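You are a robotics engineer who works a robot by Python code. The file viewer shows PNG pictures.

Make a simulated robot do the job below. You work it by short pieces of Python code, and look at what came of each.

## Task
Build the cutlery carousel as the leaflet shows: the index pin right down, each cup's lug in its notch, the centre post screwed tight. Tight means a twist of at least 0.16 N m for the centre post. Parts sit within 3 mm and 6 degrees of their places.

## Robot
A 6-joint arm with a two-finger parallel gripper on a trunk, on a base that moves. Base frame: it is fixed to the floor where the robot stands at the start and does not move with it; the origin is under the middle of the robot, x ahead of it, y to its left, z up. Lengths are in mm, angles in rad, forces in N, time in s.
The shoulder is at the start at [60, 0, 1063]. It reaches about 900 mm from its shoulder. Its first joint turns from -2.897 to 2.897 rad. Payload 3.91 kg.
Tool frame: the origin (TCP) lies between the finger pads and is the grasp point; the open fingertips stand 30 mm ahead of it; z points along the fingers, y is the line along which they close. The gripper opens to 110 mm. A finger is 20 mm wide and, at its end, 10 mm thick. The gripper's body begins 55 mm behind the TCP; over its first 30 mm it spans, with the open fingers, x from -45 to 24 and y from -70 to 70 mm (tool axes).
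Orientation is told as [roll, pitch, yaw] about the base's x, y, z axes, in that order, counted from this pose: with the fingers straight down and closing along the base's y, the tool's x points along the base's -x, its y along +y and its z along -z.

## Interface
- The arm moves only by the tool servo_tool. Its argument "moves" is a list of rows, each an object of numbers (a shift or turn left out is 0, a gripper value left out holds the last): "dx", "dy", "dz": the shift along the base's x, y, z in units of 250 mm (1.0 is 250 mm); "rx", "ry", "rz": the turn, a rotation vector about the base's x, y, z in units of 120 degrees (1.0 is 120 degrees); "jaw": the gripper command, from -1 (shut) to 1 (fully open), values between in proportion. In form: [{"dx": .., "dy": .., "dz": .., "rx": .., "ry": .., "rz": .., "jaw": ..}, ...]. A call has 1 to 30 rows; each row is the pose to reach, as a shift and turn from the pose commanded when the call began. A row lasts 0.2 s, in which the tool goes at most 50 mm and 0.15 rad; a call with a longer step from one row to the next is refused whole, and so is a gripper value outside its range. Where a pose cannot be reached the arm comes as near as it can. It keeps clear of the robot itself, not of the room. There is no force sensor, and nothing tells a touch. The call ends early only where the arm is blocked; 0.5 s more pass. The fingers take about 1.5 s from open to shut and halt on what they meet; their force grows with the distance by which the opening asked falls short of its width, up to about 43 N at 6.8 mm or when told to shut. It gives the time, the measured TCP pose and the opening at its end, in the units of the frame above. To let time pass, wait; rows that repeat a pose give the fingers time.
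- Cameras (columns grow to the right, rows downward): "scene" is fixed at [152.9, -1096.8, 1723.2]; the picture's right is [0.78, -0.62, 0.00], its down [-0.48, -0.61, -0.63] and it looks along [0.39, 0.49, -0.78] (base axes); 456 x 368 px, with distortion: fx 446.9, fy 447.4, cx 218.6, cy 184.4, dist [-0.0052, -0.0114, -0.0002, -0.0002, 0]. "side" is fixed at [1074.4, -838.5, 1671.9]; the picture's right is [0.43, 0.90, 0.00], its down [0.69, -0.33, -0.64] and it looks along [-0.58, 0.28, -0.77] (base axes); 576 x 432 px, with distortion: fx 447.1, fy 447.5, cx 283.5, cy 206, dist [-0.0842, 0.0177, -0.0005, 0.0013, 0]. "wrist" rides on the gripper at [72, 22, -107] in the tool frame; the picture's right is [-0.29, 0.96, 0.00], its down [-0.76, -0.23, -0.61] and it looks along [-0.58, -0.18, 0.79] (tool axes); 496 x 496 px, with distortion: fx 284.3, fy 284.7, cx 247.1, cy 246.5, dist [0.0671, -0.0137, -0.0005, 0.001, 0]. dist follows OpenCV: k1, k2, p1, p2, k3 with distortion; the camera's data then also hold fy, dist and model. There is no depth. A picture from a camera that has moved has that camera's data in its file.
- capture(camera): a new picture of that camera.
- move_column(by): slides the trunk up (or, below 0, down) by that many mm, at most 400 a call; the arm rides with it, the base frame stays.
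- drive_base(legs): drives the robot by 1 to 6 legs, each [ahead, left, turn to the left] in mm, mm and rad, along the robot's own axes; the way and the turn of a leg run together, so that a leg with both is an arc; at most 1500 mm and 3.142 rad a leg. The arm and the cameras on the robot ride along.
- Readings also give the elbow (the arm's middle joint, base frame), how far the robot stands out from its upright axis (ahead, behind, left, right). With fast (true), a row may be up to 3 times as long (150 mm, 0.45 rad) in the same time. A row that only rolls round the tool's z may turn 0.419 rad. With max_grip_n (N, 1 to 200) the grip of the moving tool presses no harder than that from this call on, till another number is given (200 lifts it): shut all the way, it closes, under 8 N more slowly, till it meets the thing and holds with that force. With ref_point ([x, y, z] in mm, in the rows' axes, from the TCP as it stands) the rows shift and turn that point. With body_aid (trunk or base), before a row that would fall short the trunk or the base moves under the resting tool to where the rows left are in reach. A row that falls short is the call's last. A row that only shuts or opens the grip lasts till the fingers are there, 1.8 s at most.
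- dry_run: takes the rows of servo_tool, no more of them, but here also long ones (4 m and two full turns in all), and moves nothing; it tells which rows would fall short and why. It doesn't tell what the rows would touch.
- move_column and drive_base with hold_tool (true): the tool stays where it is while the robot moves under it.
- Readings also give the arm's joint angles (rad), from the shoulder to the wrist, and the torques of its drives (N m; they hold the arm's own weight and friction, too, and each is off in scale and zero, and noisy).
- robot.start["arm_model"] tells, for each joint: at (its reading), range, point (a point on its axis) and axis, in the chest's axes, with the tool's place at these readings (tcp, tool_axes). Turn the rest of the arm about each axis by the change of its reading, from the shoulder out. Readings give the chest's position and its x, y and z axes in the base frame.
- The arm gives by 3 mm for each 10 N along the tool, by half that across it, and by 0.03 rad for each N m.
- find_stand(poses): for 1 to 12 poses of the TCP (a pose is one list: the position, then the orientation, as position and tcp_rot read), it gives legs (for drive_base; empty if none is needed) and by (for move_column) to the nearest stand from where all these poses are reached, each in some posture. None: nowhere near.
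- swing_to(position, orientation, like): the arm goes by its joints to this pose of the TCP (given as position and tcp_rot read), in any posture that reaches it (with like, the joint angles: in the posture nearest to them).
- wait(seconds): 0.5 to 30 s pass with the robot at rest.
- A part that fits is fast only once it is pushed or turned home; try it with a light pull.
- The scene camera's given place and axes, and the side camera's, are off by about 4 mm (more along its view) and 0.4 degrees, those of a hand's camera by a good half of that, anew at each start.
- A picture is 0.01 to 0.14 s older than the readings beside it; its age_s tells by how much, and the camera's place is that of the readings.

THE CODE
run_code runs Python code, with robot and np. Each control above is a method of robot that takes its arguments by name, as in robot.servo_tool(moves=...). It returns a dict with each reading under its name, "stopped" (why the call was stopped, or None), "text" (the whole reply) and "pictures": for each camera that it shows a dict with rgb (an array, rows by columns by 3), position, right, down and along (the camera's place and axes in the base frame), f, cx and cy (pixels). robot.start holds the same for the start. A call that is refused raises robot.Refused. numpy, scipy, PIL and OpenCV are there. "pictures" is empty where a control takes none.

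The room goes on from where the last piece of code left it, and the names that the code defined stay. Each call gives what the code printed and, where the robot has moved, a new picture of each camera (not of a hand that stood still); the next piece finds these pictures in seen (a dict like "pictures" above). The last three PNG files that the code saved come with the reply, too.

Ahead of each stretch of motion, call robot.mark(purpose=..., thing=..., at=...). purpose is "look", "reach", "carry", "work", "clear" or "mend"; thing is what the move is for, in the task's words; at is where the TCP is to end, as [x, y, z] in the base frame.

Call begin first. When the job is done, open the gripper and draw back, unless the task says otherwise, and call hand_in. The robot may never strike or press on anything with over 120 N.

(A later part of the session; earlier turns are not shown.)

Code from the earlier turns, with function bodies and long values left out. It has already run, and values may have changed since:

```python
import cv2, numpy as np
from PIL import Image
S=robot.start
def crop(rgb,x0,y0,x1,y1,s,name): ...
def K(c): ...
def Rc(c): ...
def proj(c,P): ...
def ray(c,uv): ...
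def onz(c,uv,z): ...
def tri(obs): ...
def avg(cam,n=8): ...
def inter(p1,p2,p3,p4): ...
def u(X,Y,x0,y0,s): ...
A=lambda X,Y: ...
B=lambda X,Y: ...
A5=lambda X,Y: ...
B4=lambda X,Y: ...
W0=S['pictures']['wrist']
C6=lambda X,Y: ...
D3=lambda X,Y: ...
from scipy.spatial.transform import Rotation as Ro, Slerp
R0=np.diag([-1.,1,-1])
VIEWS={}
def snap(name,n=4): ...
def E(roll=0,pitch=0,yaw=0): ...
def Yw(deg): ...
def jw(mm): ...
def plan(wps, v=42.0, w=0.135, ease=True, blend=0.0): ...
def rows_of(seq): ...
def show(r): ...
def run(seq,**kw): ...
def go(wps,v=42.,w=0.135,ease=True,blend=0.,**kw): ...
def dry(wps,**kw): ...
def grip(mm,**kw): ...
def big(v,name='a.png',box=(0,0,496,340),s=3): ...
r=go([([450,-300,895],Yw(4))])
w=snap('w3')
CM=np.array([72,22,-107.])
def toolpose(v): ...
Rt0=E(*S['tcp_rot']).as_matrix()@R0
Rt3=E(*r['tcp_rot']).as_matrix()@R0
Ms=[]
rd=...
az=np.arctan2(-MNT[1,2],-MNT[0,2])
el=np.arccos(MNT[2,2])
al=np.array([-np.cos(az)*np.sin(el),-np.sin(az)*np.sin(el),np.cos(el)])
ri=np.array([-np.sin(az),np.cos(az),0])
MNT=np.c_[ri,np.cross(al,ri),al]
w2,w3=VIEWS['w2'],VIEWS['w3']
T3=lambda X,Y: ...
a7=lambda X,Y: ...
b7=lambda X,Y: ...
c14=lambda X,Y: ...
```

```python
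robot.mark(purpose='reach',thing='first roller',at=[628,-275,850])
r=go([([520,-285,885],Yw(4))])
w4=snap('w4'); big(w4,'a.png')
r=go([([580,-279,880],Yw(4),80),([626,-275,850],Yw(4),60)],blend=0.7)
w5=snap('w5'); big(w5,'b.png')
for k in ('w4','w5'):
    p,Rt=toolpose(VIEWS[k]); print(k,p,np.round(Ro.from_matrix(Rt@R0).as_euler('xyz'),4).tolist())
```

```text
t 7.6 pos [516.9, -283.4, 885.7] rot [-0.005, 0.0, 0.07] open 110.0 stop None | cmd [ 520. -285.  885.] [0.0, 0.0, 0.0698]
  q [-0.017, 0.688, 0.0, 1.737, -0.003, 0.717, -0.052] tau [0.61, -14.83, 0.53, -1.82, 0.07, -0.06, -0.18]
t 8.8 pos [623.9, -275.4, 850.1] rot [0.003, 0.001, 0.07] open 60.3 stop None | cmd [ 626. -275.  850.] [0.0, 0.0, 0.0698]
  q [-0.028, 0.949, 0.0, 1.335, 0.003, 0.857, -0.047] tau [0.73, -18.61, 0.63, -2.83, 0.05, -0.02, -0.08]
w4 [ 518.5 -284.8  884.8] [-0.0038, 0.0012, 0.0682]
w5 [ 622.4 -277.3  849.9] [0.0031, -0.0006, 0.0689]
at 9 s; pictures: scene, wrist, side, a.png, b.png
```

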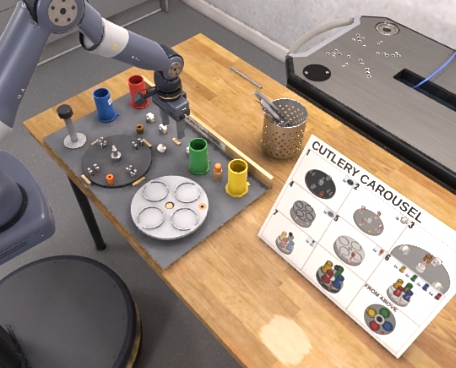

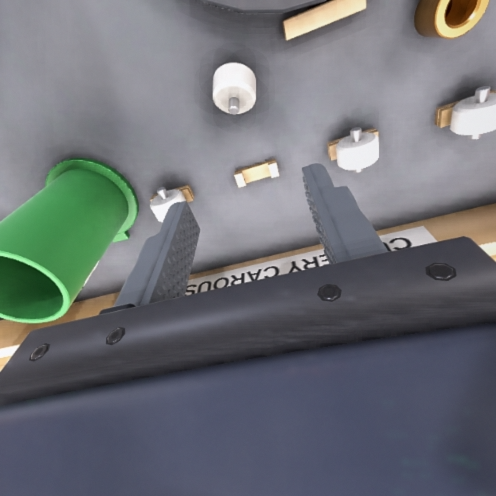

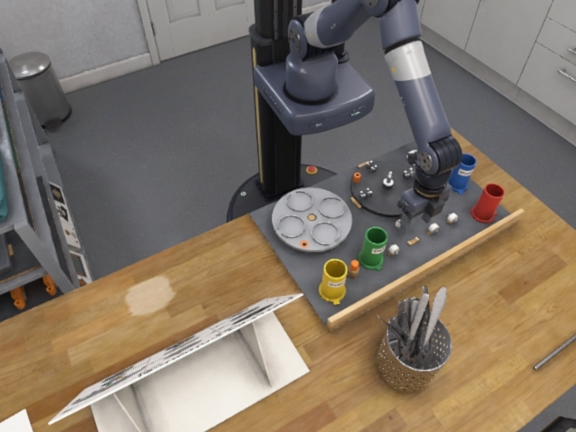

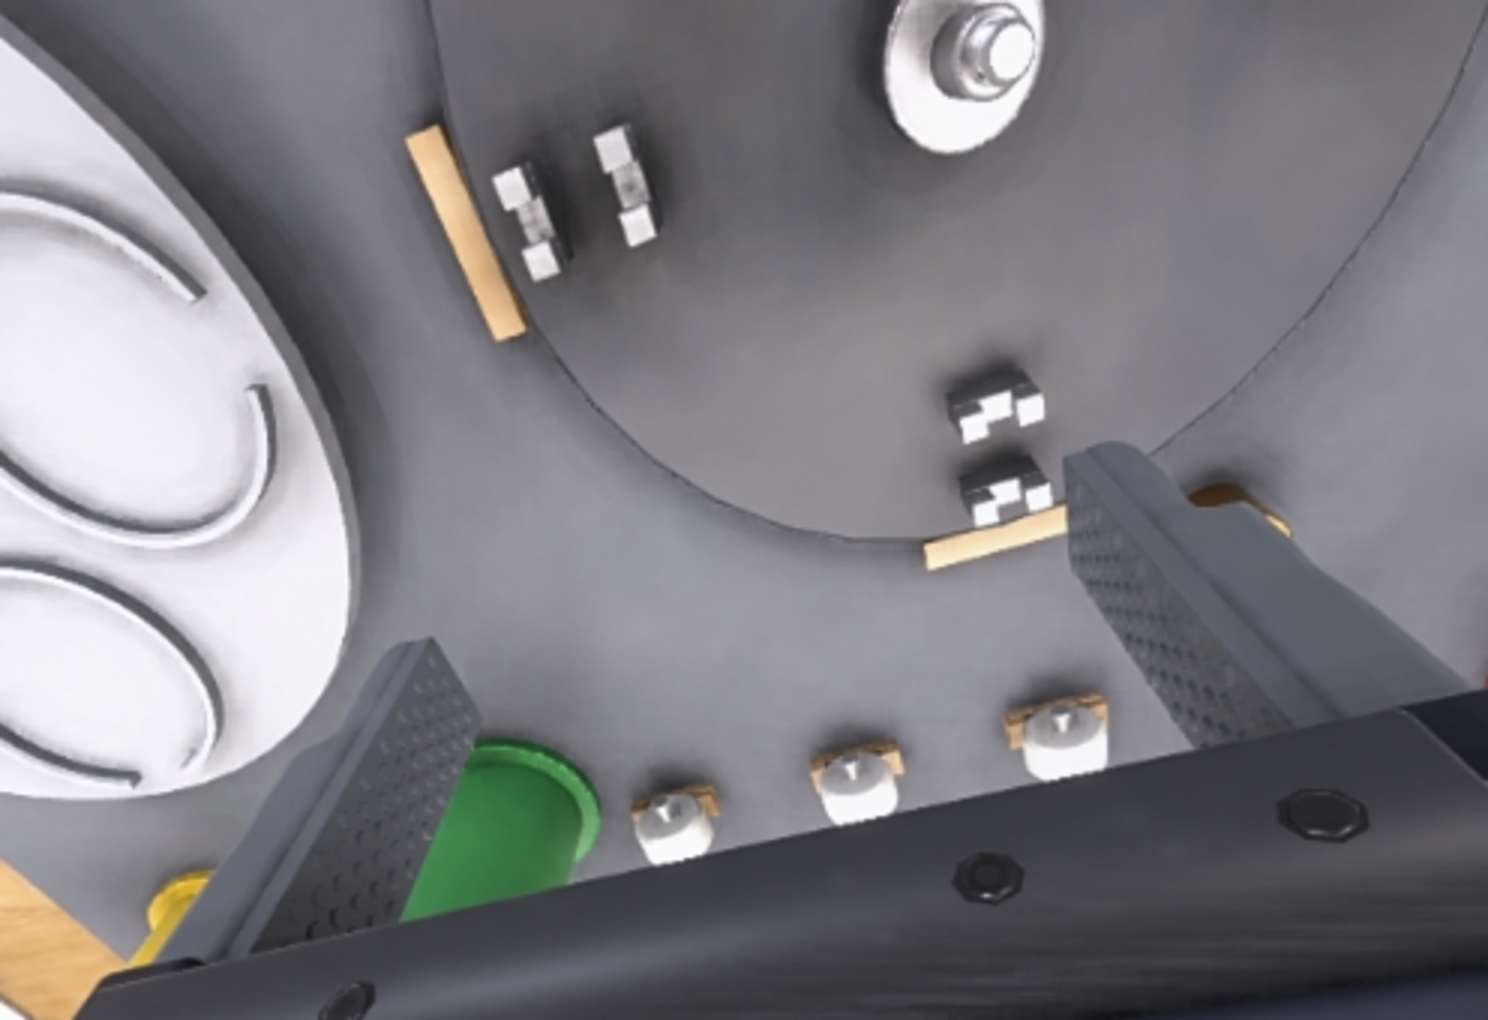

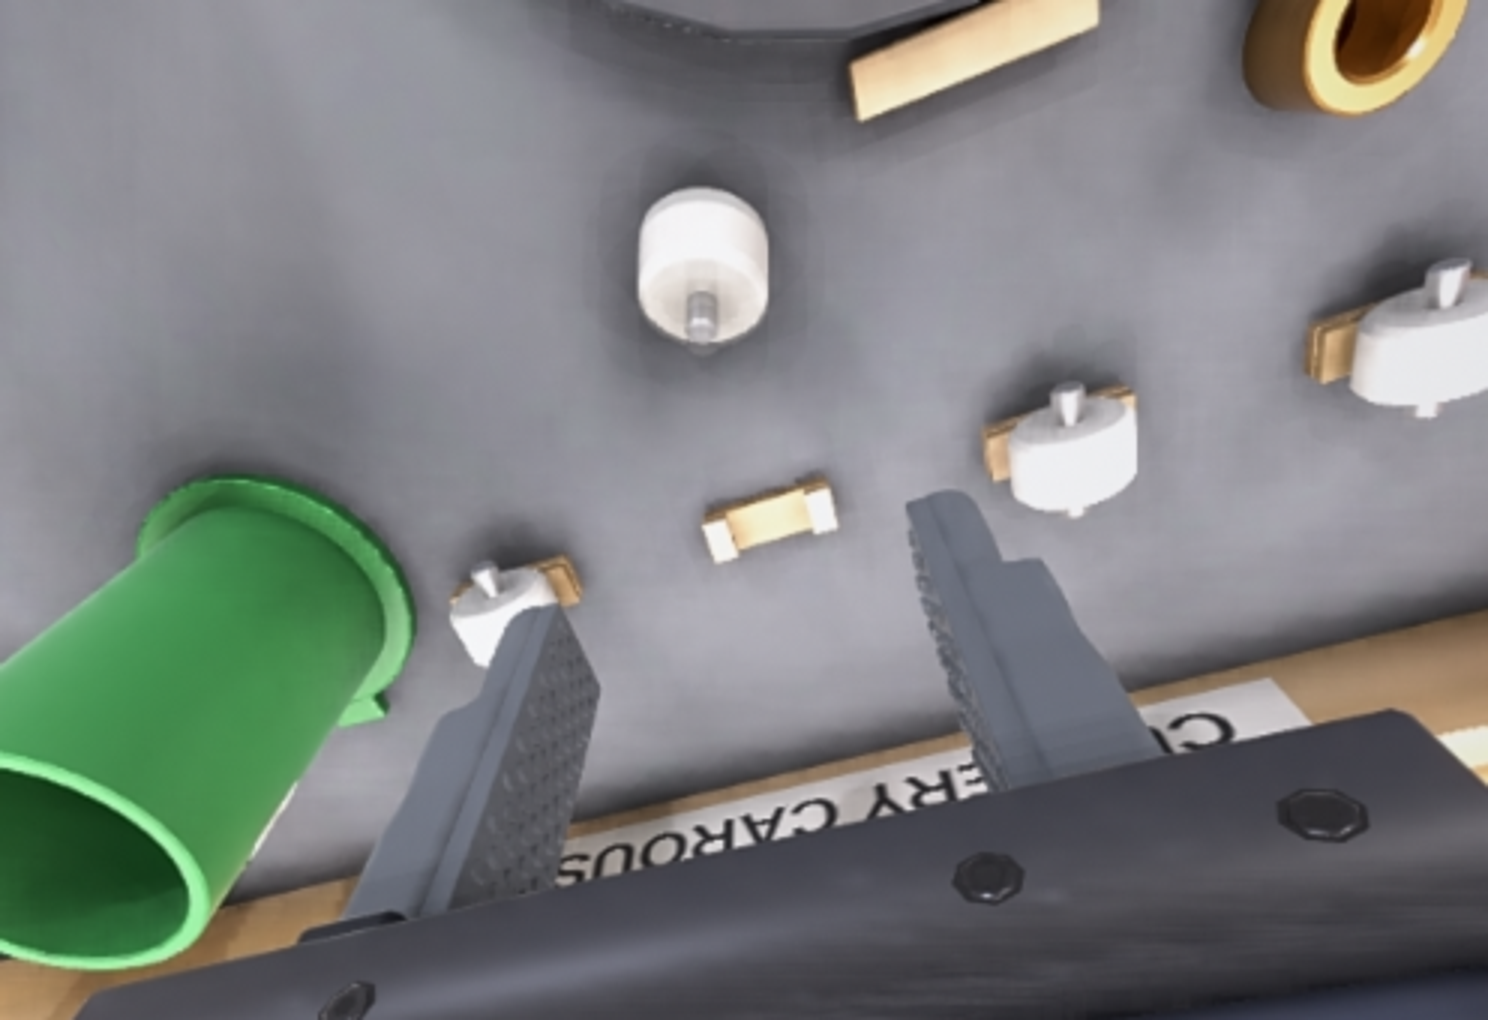

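```python
first=seen['wrist']['rgb']
w5b=snap('w5b'); print(np.abs(w5b['rgb'].astype(int)-w5['rgb']).max(), np.abs(w5b['rgb'].astype(int)-first)[55:125,200:270].max())
SC5=avg('scene',4); SD5=avg('side',4)
crop(w5b['rgb'],195,45,295,200,8,'a.png')
im=Image.new('RGB',(1440,720))
im.paste(crop(SC5['rgb'],135,110,195,170,12,'t.jpg'),(0,0)); im.paste(crop(SD5['rgb'],380,200,440,260,12,'t.jpg'),(720,0)); im.save('b.png')
crop(w5b['rgb'],315,75,496,185,8,'c.png')
```

```text
50 10
at 9 s; pictures: a.png, b.png, c.png
```

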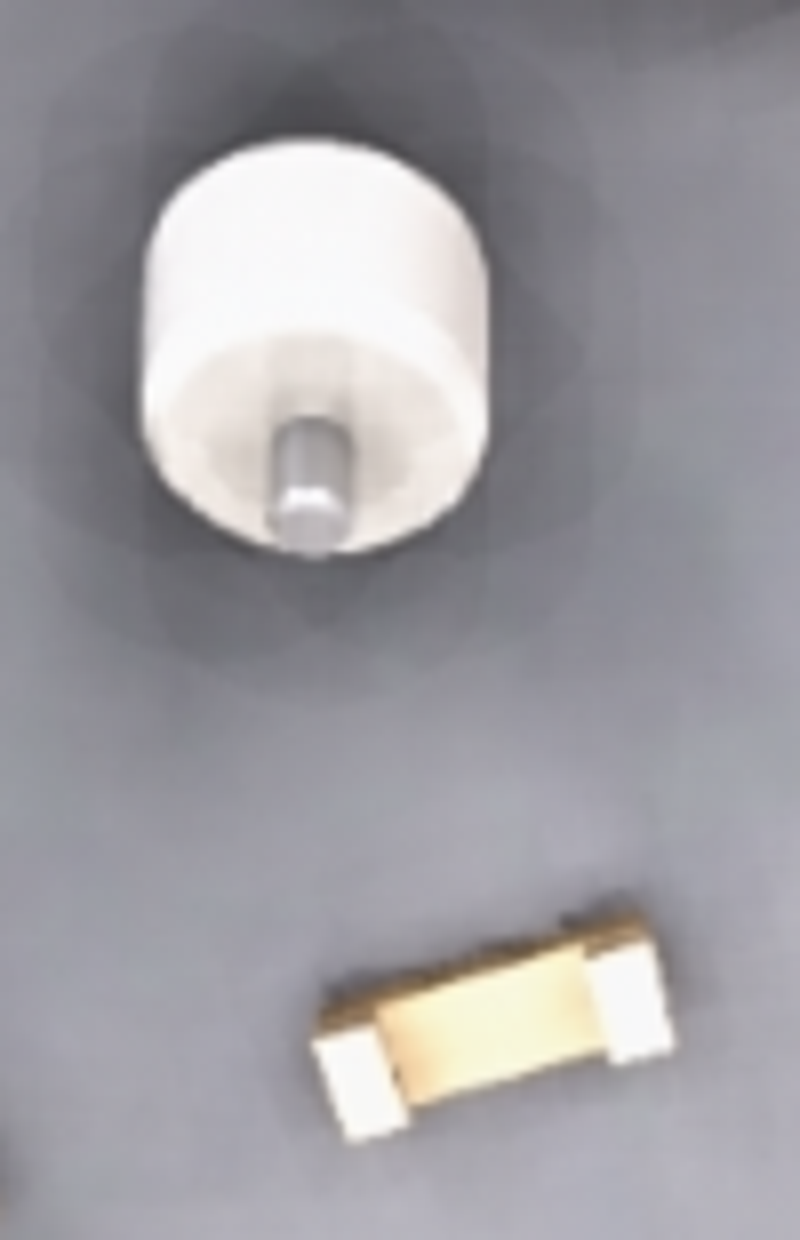

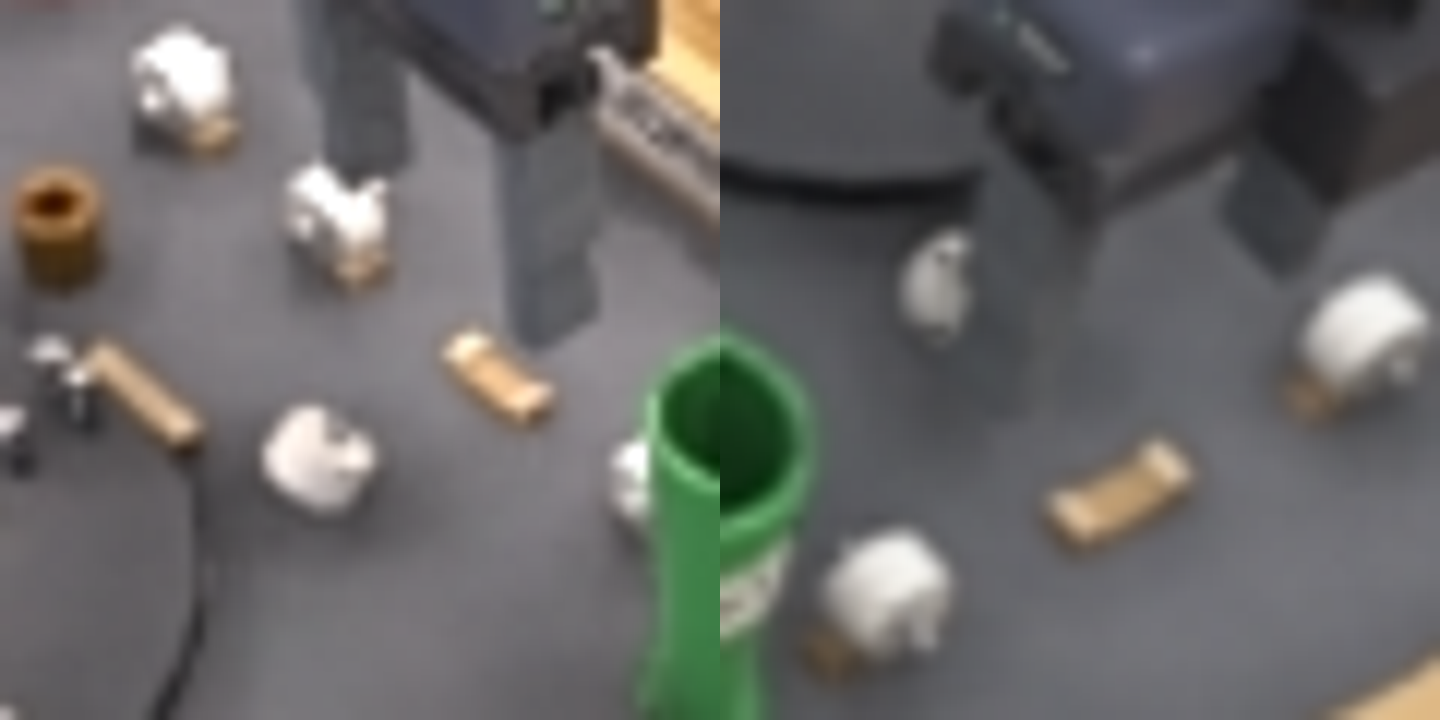

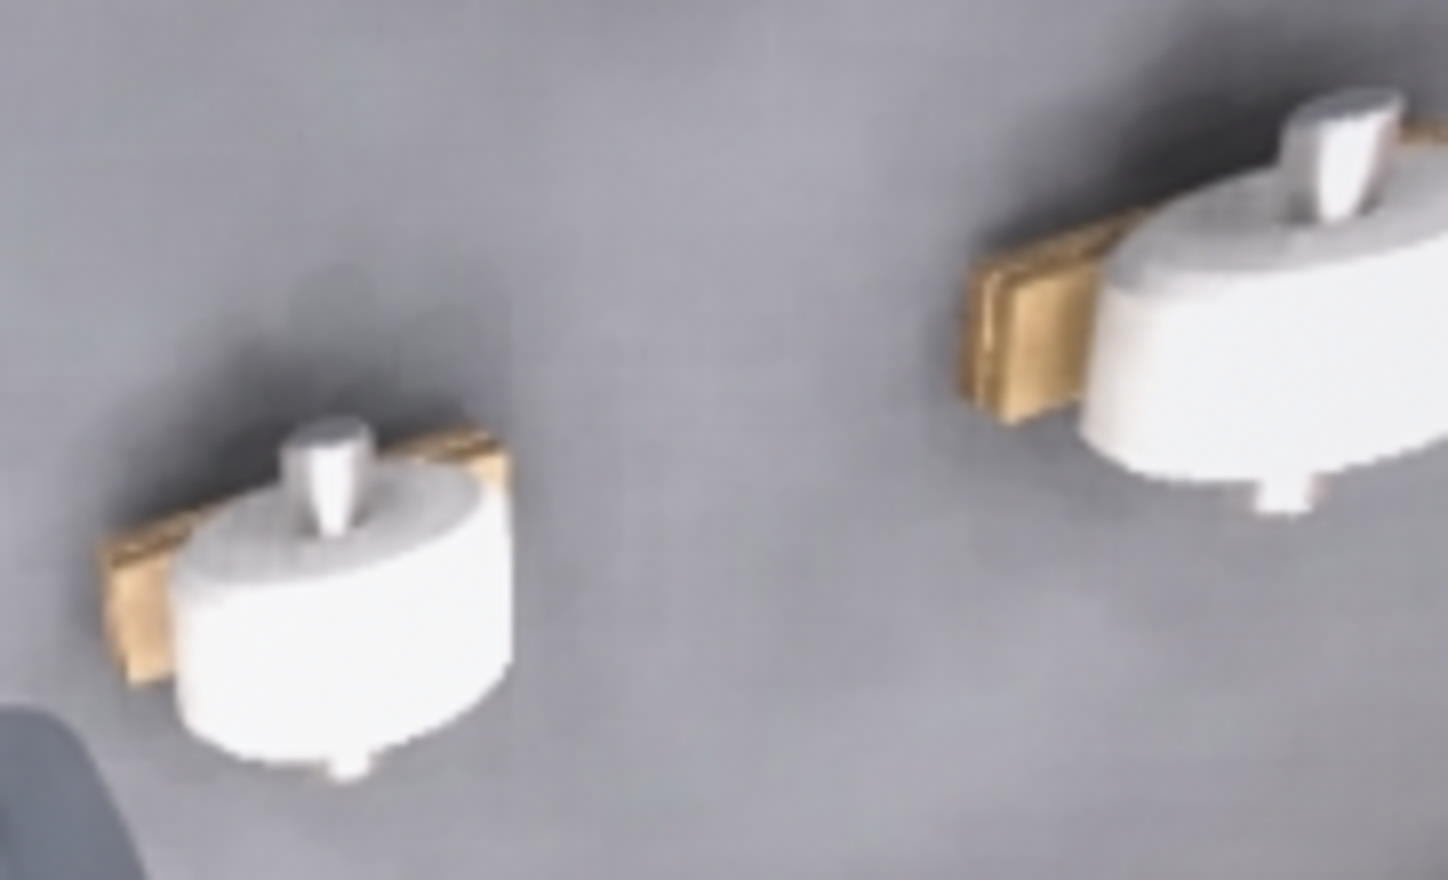

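```python
from scipy.optimize import least_squares
from scipy.ndimage import map_coordinates, gaussian_filter
np.set_printoptions(precision=2,suppress=True,linewidth=160)
def rz(a): c,s=np.cos(a),np.sin(a); return np.array([[c,-s,0],[s,c,0],[0,0,1.]])
def fproj(c,C,R,P):
    X=(P-C)@R.T; x=X[:,0]/X[:,2]; y=X[:,1]/X[:,2]; k1,k2,p1,p2,_=c['dist']; r2=x*x+y*y; f=1+k1*r2+k2*r2*r2
    return np.c_[c['f']*(x*f+2*p1*x*y+p2*(r2+2*x*x))+c['cx'], c['fy']*(y*f+p1*(r2+2*y*y)+2*p2*x*y)+c['cy']]
PAR={}; SIG={}; PRI={}
def setp(sig=None,**kw):
    for k,v in kw.items():
        PAR[k]=float(v); PRI[k]=float(v); SIG[k]=sig if sig else 5.
setp(2.5,mx=0,my=0,mz=0); setp(0.005,ma=0,mb=0,mc=0)
def addview(n):
    v=VIEWS[n]; v['tp'],v['tR']=toolpose(v); v['img']=[gaussian_filter(v['rgb'][:,:,i].astype(float),0.6) for i in range(3)]
    setp(1.0,**{n+'.'+a:0 for a in 'xyz'}); setp(0.001,**{n+'.'+a:0 for a in 'abc'})
def tool(n,p=None):
    p=p or PAR; v=VIEWS[n]
    return v['tp']+[p[n+'.x'],p[n+'.y'],p[n+'.z']], cv2.Rodrigues(np.array([p[n+'.a'],p[n+'.b'],p[n+'.c']]))[0]@v['tR']
def cam(n,p=None):
    p=p or PAR; t,R=tool(n,p)
    return t+R@(CM+[p['mx'],p['my'],p['mz']]), (R@cv2.Rodrigues(np.array([p['ma'],p['mb'],p['mc']]))[0]@MNT).T
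def camd(n):
    C,R=cam(n); v=dict(VIEWS[n]); v.update(position=C,right=R[0],down=R[1],along=R[2]); return v
# features: fn(p,view) -> (centre, axes (3x3 columns), sizes)
FEAT={}
def feat(name,kind,fn,pol=1,ch=(1/3,1/3,1/3),thr=8,keep=None): FEAT[name]=dict(kind=kind,fn=fn,pol=pol,ch=ch,thr=thr,keep=keep)
def samples(f,n):
    c,A,s=f['fn'](PAR,n); C,_=cam(n); k=f['kind']
    if k=='rect':
        t=np.linspace(-.6,.6,3 if max(s[:2])<8 else 7); o=np.ones_like(t); z=0*t
        L=np.r_[np.c_[o,t,z],np.c_[-o,t,z],np.c_[t,o,z],np.c_[t,-o,z]]
        T=np.r_[np.c_[z,o,z],np.c_[z,o,z],np.c_[o,z,z],np.c_[o,z,z]]
        N=np.r_[np.c_[o,z,z],np.c_[-o,z,z],np.c_[z,o,z],np.c_[z,-o,z]]
    else:
        m=int(np.clip(s[0]*4,20,140)); a=np.arange(m)*2*np.pi/m; z=0*a
        L=np.c_[np.cos(a),np.sin(a),z]; T=np.c_[-np.sin(a),np.cos(a),z]; N=L.copy()
        if k=='cyl':
            cl=A.T@(C-c); side=(L[:,:2]@cl[:2]-s[0])>0; Ls=[];Ts=[];Ns=[]
            for e in (1,-1):
                cap=(cl[2]*e-s[2])>0; q=side!=cap
                Ls.append(L[q]+[0,0,e]);Ts.append(T[q]);Ns.append(L[q]+[0,0,e])
            d=np.hypot(*cl[:2])
            if d>s[0]:
                for e in (1,-1):
                    an=np.arctan2(cl[1],cl[0])+e*np.arccos(s[0]/d); t=np.linspace(-.8,.8,int(np.clip(s[2]*1.2,3,30)))
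                    Ls.append(np.c_[np.cos(an)+0*t,np.sin(an)+0*t,t]);Ts.append(np.c_[0*t,0*t,1+0*t]);Ns.append(np.c_[np.cos(an)+0*t,np.sin(an)+0*t,0*t])
            L,T,N=np.vstack(Ls),np.vstack(Ts),np.vstack(Ns)
    if f['keep']:
        q=f['keep'](L); L,T,N=L[q],T[q],N[q]
    return L,T,N
def world(f,n,L,p): c,A,s=f['fn'](p,n); return c+(L*s)@A.T
def gmask(n):
    v=VIEWS[n]; m=np.zeros((496,496),np.uint8)
    cv2.fillPoly(m,[np.int32([[0,365],[30,322],[465,232],[496,255],[496,496],[0,496]])],1)
    t,R=tool(n); C,Rr=cam(n); o=v.get('open',110)/2
    for sg in (1,-1):
        for (y1,z0,z1) in ((10,30,-60),(16,8,-60)):
            P=np.array([[x,sg*(o+y),z] for x in (-10.3,10.3) for y in (0,y1) for z in (z0,z1)])@R.T+t
            cv2.fillConvexPoly(m,cv2.convexHull(fproj(v,C,Rr,P).round().astype(np.int32)),1)
    m=cv2.dilate(m,np.ones((5,5),np.uint8))
    for poly in v.get('hide',[]): cv2.fillPoly(m,[np.int32(poly)],1)
    return m
OBS={}
def profiles(n,name,rng,mask):
    f=FEAT[name]; v=VIEWS[n]; L,T,N=samples(f,n); C,R=cam(n)
    if len(L)==0: return None
    P=world(f,n,L,PAR); c,A,s=f['fn'](PAR,n)
    X=(P-C)@R.T; ok=(X[:,2]>20)&(np.abs(X[:,:2]).max(1)<1.0*X[:,2])
    uv=fproj(v,C,R,P); t=fproj(v,C,R,P+0.1*T@A.T)-uv; o=fproj(v,C,R,P+0.1*N@A.T)-uv
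    nn=np.c_[t[:,1],-t[:,0]]; nn/=np.linalg.norm(nn,axis=1)[:,None]+1e-12; nn*=np.sign((nn*o).sum(1))[:,None]
    ok&=(uv>3).all(1)&(uv<492).all(1)
    ok[ok]&=mask[uv[ok,1].round().astype(int),uv[ok,0].round().astype(int)]==0
    if ok.sum()==0: return None
    L,uv,nn=L[ok],uv[ok],nn[ok]; d=np.arange(-rng-.5,rng+.51,.25); xy=uv[:,None]+d[None,:,None]*nn[:,None]
    I=sum(wt*map_coordinates(im,[xy[...,1],xy[...,0]],order=1,mode='nearest') for wt,im in zip(f['ch'],v['img']) if wt)
    G=I[:,:-4]-I[:,4:]; G=np.abs(G) if f['pol']==0 else G*f['pol']
    return L,uv,nn,d[2:-2],G
def assoc(n,names,rng=3):
    mask=gmask(n)
    for name in names:
        OBS.pop((n,name),None); pr=profiles(n,name,rng,mask)
        if pr is None: continue
        L,uv,nn,d,G=pr; i=np.argmax(G*np.exp(-.5*(d/(1.5*rng))**2),1); k=np.arange(len(i)); ok=(i>1)&(i<len(d)-2)&(G[k,i]>FEAT[name]['thr'])
        i=np.clip(i,2,len(d)-3); a,b,c=G[k,i-2],G[k,i],G[k,i+2]; off=d[i]+.5*np.clip(.5*(a-c)/(a-2*b+c-1e-9),-1,1)
        if ok.sum(): OBS[n,name]=(L[ok],(uv+nn*off[:,None])[ok],nn[ok])
PTS=[]  # (view, fn(p,view)->xyz, uv, sigma)
def solve(free,views=None,names=None,sig=0.5):
    free=list(free); keys=[k for k in OBS if (views is None or k[0] in views) and (names is None or k[1] in names)]
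    pts_=[q for q in PTS if views is None or q[0] in views]
    vs=sorted({k[0] for k in keys}|{q[0] for q in pts_}); sg=np.array([SIG[k] for k in free]); pr=np.array([PRI[k] for k in free])
    def res(x,raw=False):
        p=dict(PAR); p.update(zip(free,pr+x*sg)); cs={n:cam(n,p) for n in vs}; out=[]
        for n in vs:
            ks=[k for k in keys if k[0]==n]
            if ks:
                P=np.vstack([world(FEAT[k[1]],n,OBS[k][0],p) for k in ks])
                out.append(((fproj(VIEWS[n],*cs[n],P)-np.vstack([OBS[k][1] for k in ks]))*np.vstack([OBS[k][2] for k in ks])).sum(1))
        e=np.concatenate(out) if out else np.zeros(0)
        if raw: return e
        e=e/sig; e=np.sign(e)*np.sqrt(np.log1p(e*e))
        ep=[(fproj(VIEWS[n],*cs[n],np.array([fn(p,n)]))[0]-uv)/s for n,fn,uv,s in pts_]
        return np.concatenate([e,*ep,x])
    x0=(np.array([PAR[k] for k in free])-pr)/sg
    o=least_squares(res,x0,method='lm',max_nfev=12*(len(free)+1),xtol=1e-5,ftol=1e-5)
    PAR.update(zip(free,pr+o.x*sg)); e=res(o.x,True)
    sd=np.sqrt(np.diag(np.linalg.inv(o.jac.T@o.jac)))*sg
    return len(e),(float(np.median(np.abs(e))) if len(e) else 0),dict(zip(free,sd))
def vp(n): return [n+'.'+a for a in 'xyzabc']
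def pp(keys,sd=None): print('  '.join(f"{k}={PAR[k]:.4f}" if abs(SIG[k])<.5 and abs(PAR[k])<7 else f"{k}={PAR[k]:.2f}"+(f"±{sd[k]:.2f}" if sd and k in sd else '') for k in keys))
def overlay(n,names,box=(0,0,496,340),s=3,file='a.png',obs=True):
    v=VIEWS[n]; im=np.array(Image.fromarray(v['rgb']).crop(box).resize((int((box[2]-box[0])*s),int((box[3]-box[1])*s)),Image.BICUBIC)); C,R=cam(n)
    tf=lambda q:(int(round((q[0]-box[0]+.5)*s*16-8)),int(round((q[1]-box[1]+.5)*s*16-8)))
    for name in names:
        f=FEAT[name]; L,_,_=samples(f,n)
        if not len(L): continue
        P=world(f,n,L,PAR); X=(P-C)@R.T; P=P[(X[:,2]>20)&(np.abs(X[:,:2]).max(1)<X[:,2])]
        if obs and (n,name) in OBS:
            for q in OBS[n,name][1]: cv2.circle(im,tf(q),32,(0,200,255),-1,cv2.LINE_AA,4)
        for q in fproj(v,C,R,P): cv2.circle(im,tf(q),22,(255,0,0),-1,cv2.LINE_AA,4)
    if file: Image.fromarray(im).save(file)
    return im
for n in ('w0','w1','w2','w3','w4','w5'): addview(n)
VIEWS['w5']['open']=60.3
W4=camd('w4');W3=camd('w3');W5=camd('w5')
for k,a,b in [('R1',a7(334,980),T3(541,261)),('R2',a7(517,927),T3(638,225)),('F1',c14(403,428),T3(973,427)),('F2',c14(619,376),T3(1031,409)),('collar',b7(350,955),T3(964,50)),('blk',a7(203,1047),T3(498,340))]:
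    print(k,tri([(W3,a),(W4,b)]))
print('blkF',tri([(W4,T3(928,571)),(W5,T3(859,122))]), 'spindle',tri([(W4,T3(1013,48)),(W3,b7(465,1095))]))
print('socket',tri([(W3,a7(374,225)),(camd('w0'),u(176,1006,335,135,9))]))
c8=lambda X,Y:u(X,Y,315,75,8); a8=lambda X,Y:u(X,Y,195,45,8)
print('axle2',tri([(W4,T3(1063,713)),(W5,c8(328,435))]),'axle4',tri([(W4,T3(661,806)),(W5,T3(484,570))]))
```

```text
R1 (array([ 465.63, -315.61,  789.46]), [0.1, 0.1])
R2 (array([ 463.98, -294.19,  789.8 ]), [0.1, 0.1])
F1 (array([ 518.98, -230.66,  789.33]), [0.0, 0.0])
F2 (array([ 518.01, -217.98,  789.53]), [0.2, 0.2])
collar (array([ 452.42, -228.99,  788.22]), [0.2, 0.2])
blk (array([ 481.38, -337.82,  765.08]), [0.1, 0.1])
blkF (array([ 560.63, -242.36,  774.56]), [0.2, 0.2]) spindle (array([ 452.58, -229.48,  826.92]), [0.3, 0.3])
socket (array([ 396.15, -293.88,  795.5 ]), [0.6, 0.6])
axle2 (array([ 608.39, -210.35,  786.67]), [0.5, 0.5]) axle4 (array([ 619.06, -334.82,  784.54]), [0.6, 0.6])
at 9 s; pictures: none, as the robot has not moved
```

```python
setp(5,bx=452.4,by=-229.2,zp=789.5,ri=66,ro=87.3,pt=6.4,pa=2.8,pb=2.8,zb=770,rb=108,bl=20,bw=4,zc=788.5,rc=14,zs=827,rs=3,sx=-60.1,sy=-60.1,zk=795,rk=9.5)
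setp(0.05,th=0.07)
I3=np.eye(3)
def Bp(p,x,y,z): return np.array([p['bx'],p['by'],0])+rz(p['th'])@np.array([x,y,z])
BASE=[]
for i,nm in enumerate('FLNR'):
    for rr in ('ri','ro'):
        for sg in (1,-1):
            def fn(p,n,i=i,rr=rr,sg=sg):
                A=rz(p['th']+i*np.pi/2); return np.array([p['bx'],p['by'],p['zp']])+A@[p[rr],sg*p['pt'],0],A,np.array([p['pb'],p['pa'],0])
            feat(f'pr{nm}{rr}{sg}','rect',fn,1,thr=15); BASE.append(f'pr{nm}{rr}{sg}')
    def fn(p,n,i=i):
        A=rz(p['th']+i*np.pi/2); return np.array([p['bx'],p['by'],p['zb']])+A@[p['rb'],0,0],A,np.array([p['bw'],p['bl'],0])
    feat('blk'+nm,'rect',fn,1,ch=(.7,.3,0),thr=15); BASE.append('blk'+nm)
feat('collar','circ',lambda p,n:(Bp(p,0,0,p['zc']),I3,np.array([p['rc'],p['rc'],0])),1,thr=20)
feat('stud','circ',lambda p,n:(Bp(p,0,0,p['zs']),I3,np.array([p['rs'],p['rs'],0])),1,thr=10)
feat('socket','circ',lambda p,n:(Bp(p,p['sx'],p['sy'],p['zk']),I3,np.array([p['rk'],p['rk'],0])),1,ch=(.6,.4,0),thr=12)
BASE+=['collar','stud','socket']
setp(5,px=469.2,py=-472.9,zt=797,rP=105,rI=85,rO=9.8,zg=795,rg=9.3,rh=11.3)
setp(0.05,pth=np.radians(-40.2))
def Pp(p,n,x,y,z): 
    s=VIEWS[n].get('plate','')
    return np.array([p['px'+s],p['py'+s],p['zt'+s]])+rz(p['pth'+s])@np.array([x,y,z])
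feat('plate','circ',lambda p,n:(Pp(p,n,0,0,0),I3,np.array([p['rP'],p['rP'],0])),1,thr=15)
feat('oring','circ',lambda p,n:(Pp(p,n,p['rI'],0,0),I3,np.array([p['rO'],p['rO'],0])),-1,ch=(0,0,1),thr=10)
feat('peg','circ',lambda p,n:(np.array([p['px'],p['py'],p['zg']]),I3,np.array([p['rg'],p['rg'],0])),1,ch=(1,0,0),thr=15)
PLATE=['plate','oring','peg']
overlay('w3',BASE+PLATE,file='a.png');overlay('w4',BASE+PLATE,file='b.png');overlay('w2',BASE+PLATE,file='c.png');
```

```text
at 9 s; pictures: a.png, b.png, c.png
```

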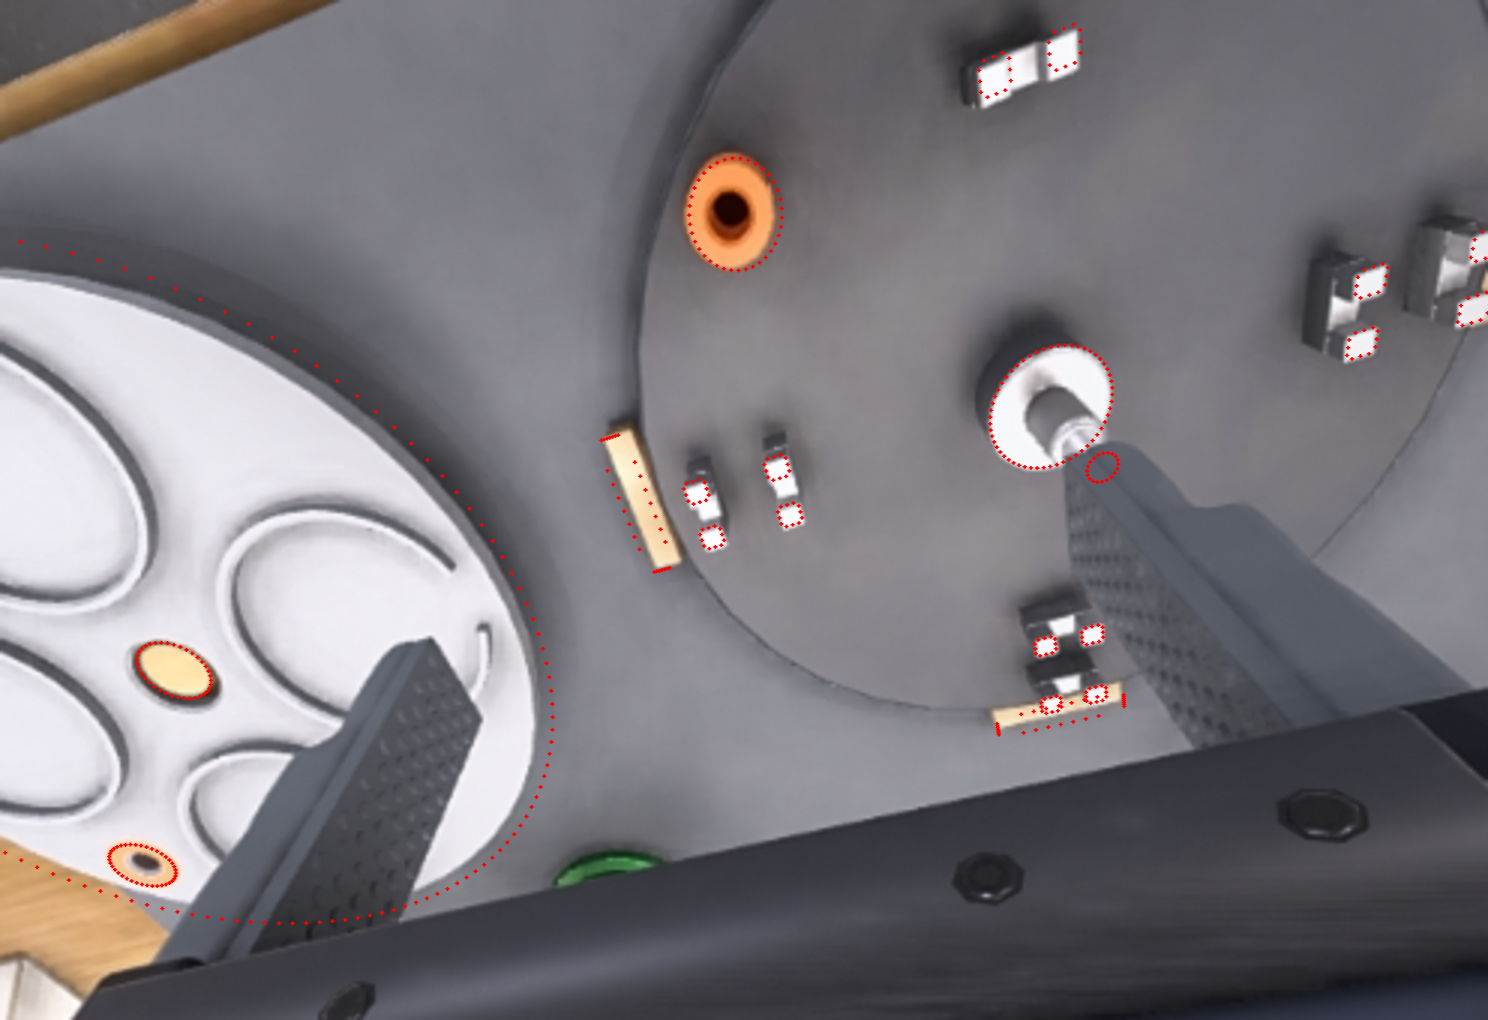

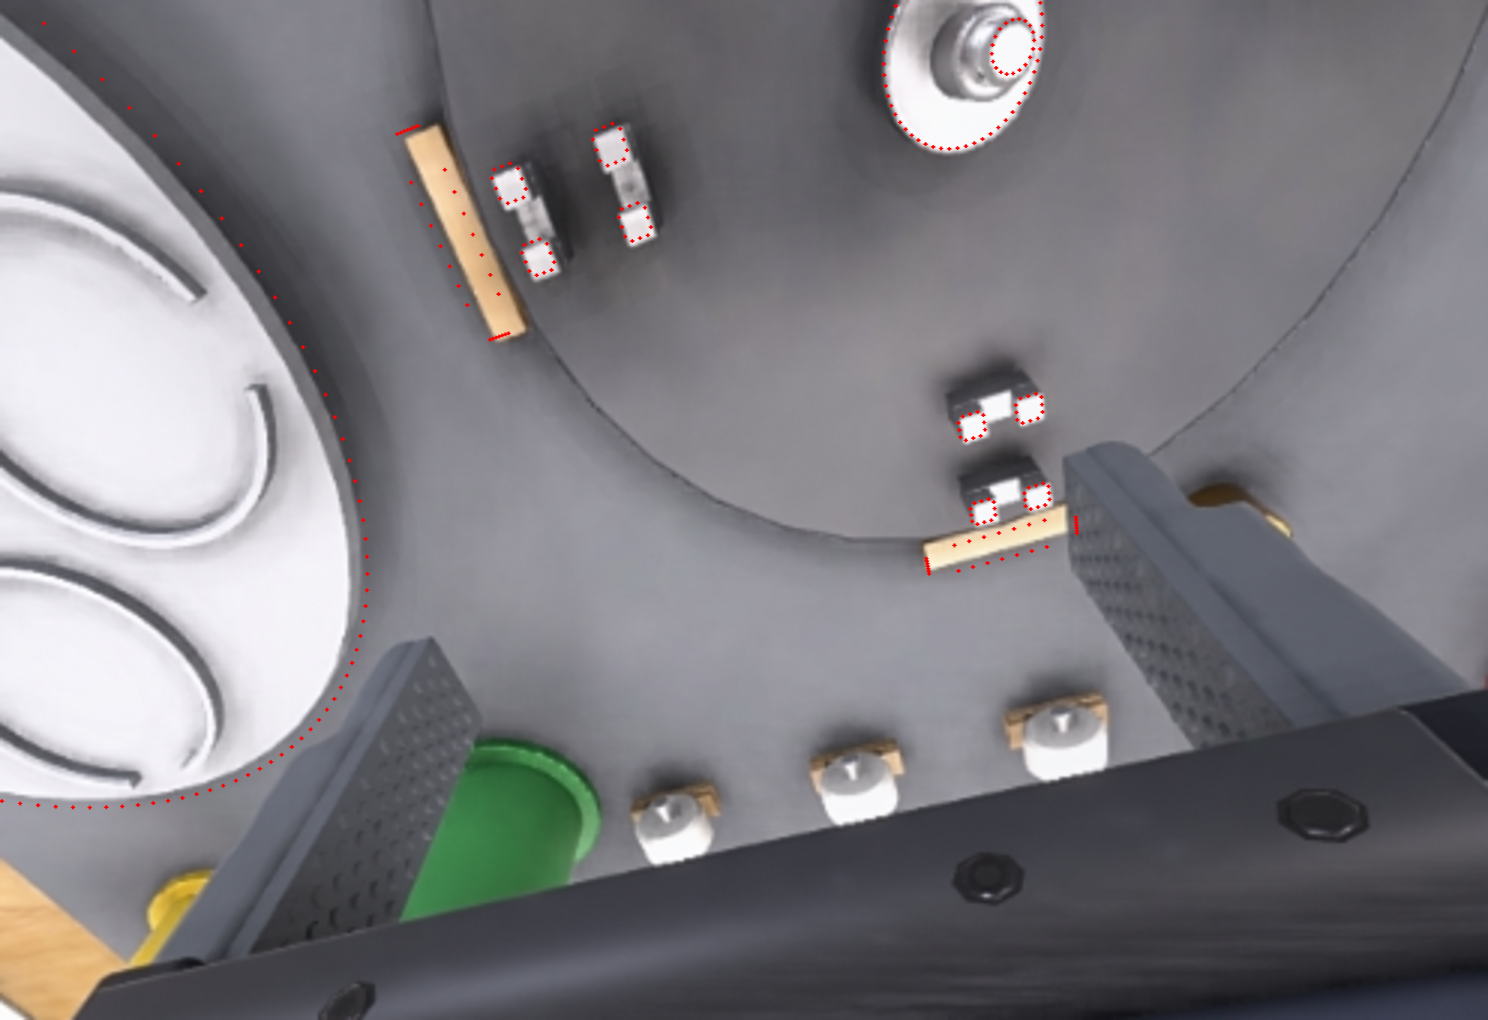

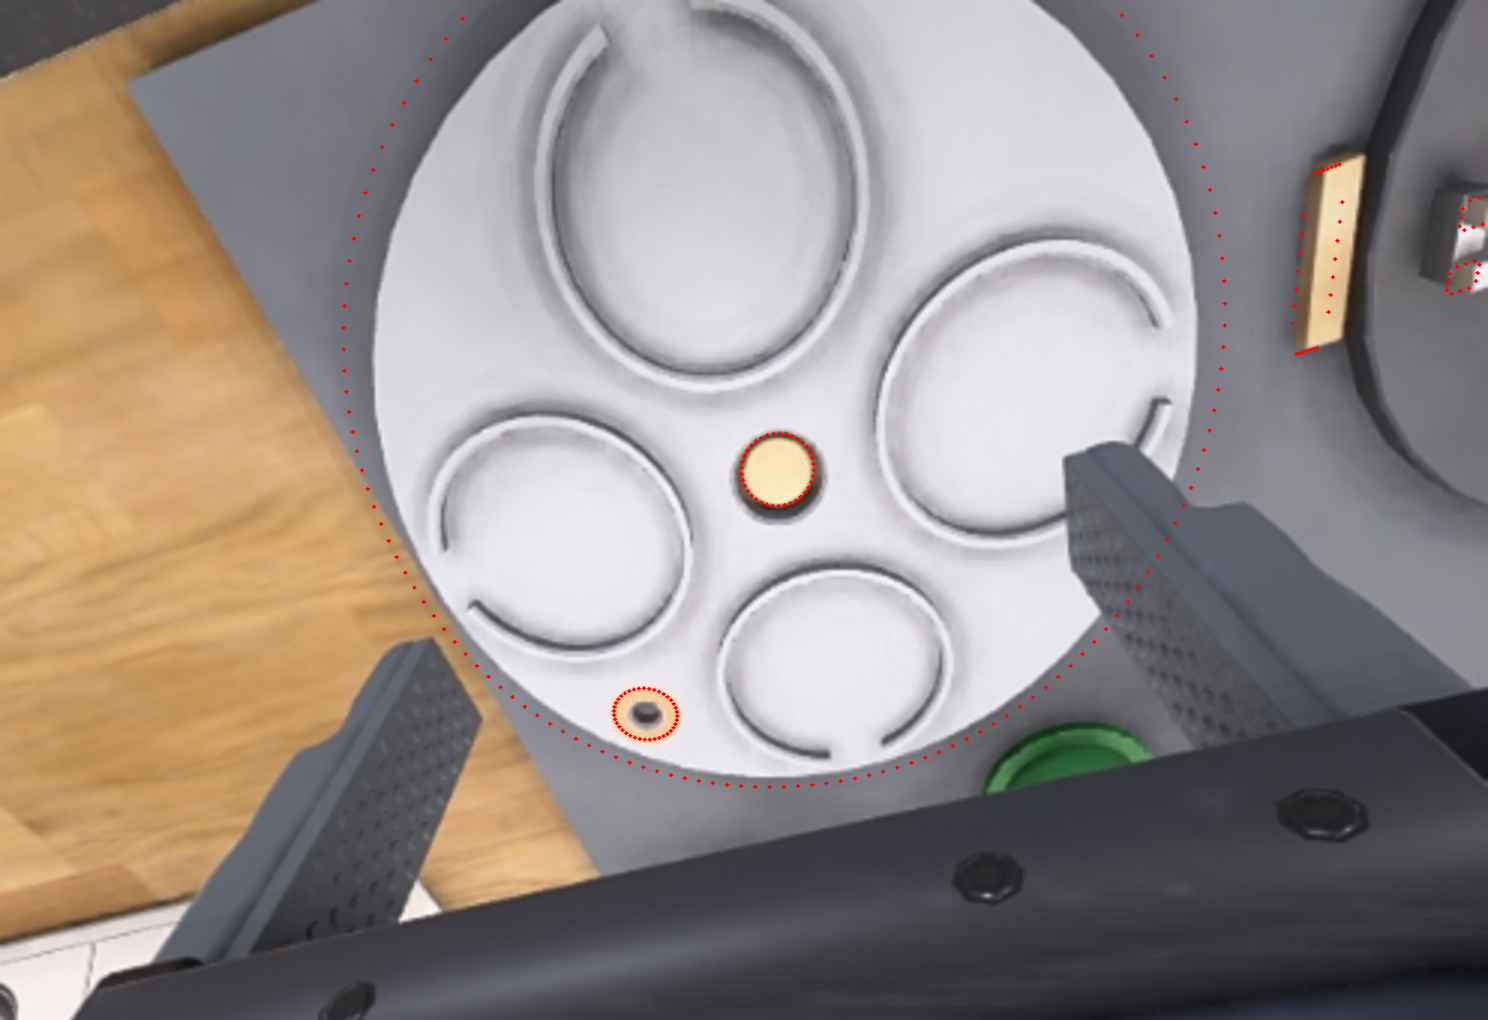

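```python
setp(5,rP=99.5,rb=104.5,bw=4.2,zb=771)
setp(5,rr=12,rw=6.5,ra=2.5,al=15,zr=780)
def axis_frame(az,el):
    a=np.array([np.cos(az)*np.cos(el),np.sin(az)*np.cos(el),np.sin(el)]); b=np.array([-np.sin(az),np.cos(az),0]); return np.c_[b,np.cross(a,b),a]
def mkroller(nm,x,y,z=None,az=0.07,el=0):
    setp(8,**{nm+'x':x,nm+'y':y}); setp(0.1,**{nm+'az':az}); setp(0.1 if z else 0.01,**{nm+'el':el})
    if z: setp(8,**{nm+'z':z})
    def fr(p): return np.array([p[nm+'x'],p[nm+'y'],p.get(nm+'z',p['zr'])]),axis_frame(p[nm+'az'],p[nm+'el'])
    feat(nm,'cyl',lambda p,n:(*fr(p),np.array([p['rr'],p['rr'],p['rw']])),1,ch=(0,0,1),thr=12)
    FEAT[nm]['fr']=fr
def rend(nm,e): 
    def f(p,n): c,A=FEAT[nm]['fr'](p); return c+A[:,2]*e*p['al']
    return f
W5=camd('w5');W4=camd('w4')
print(onz(W5,[c8(328,435),c8(1345,105),T3(484,570)],780), onz(W4,[T3(1063,713),T3(661,806),T3(852,762)],780))
print(onz(W5,[a8(345,1083),a8(630,1000)],771), onz(W5,[a8(315,345)],776), onz(W5,[T3(1390,10)],785))
crop(w5['rgb'],140,175,215,245,12,'a.png')
crop(w4['rgb'],200,220,380,295,8,'b.png')
crop(w5['rgb'],280,150,360,230,12,'c.png')
```

```text
[[ 610.65 -208.95  780.  ]
 [ 605.75 -144.84  780.  ]
 [ 620.67 -336.11  780.  ]] [[ 613.84 -207.92  780.  ]
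 [ 623.23 -336.94  780.  ]
 [ 618.67 -272.43  780.  ]]
[[ 629.27 -285.18  771.  ]
 [ 627.51 -259.8   771.  ]] [[ 574.4  -273.41  776.  ]] [[ 566.15 -165.76  785.  ]]
at 9 s; pictures: a.png, b.png, c.png
```

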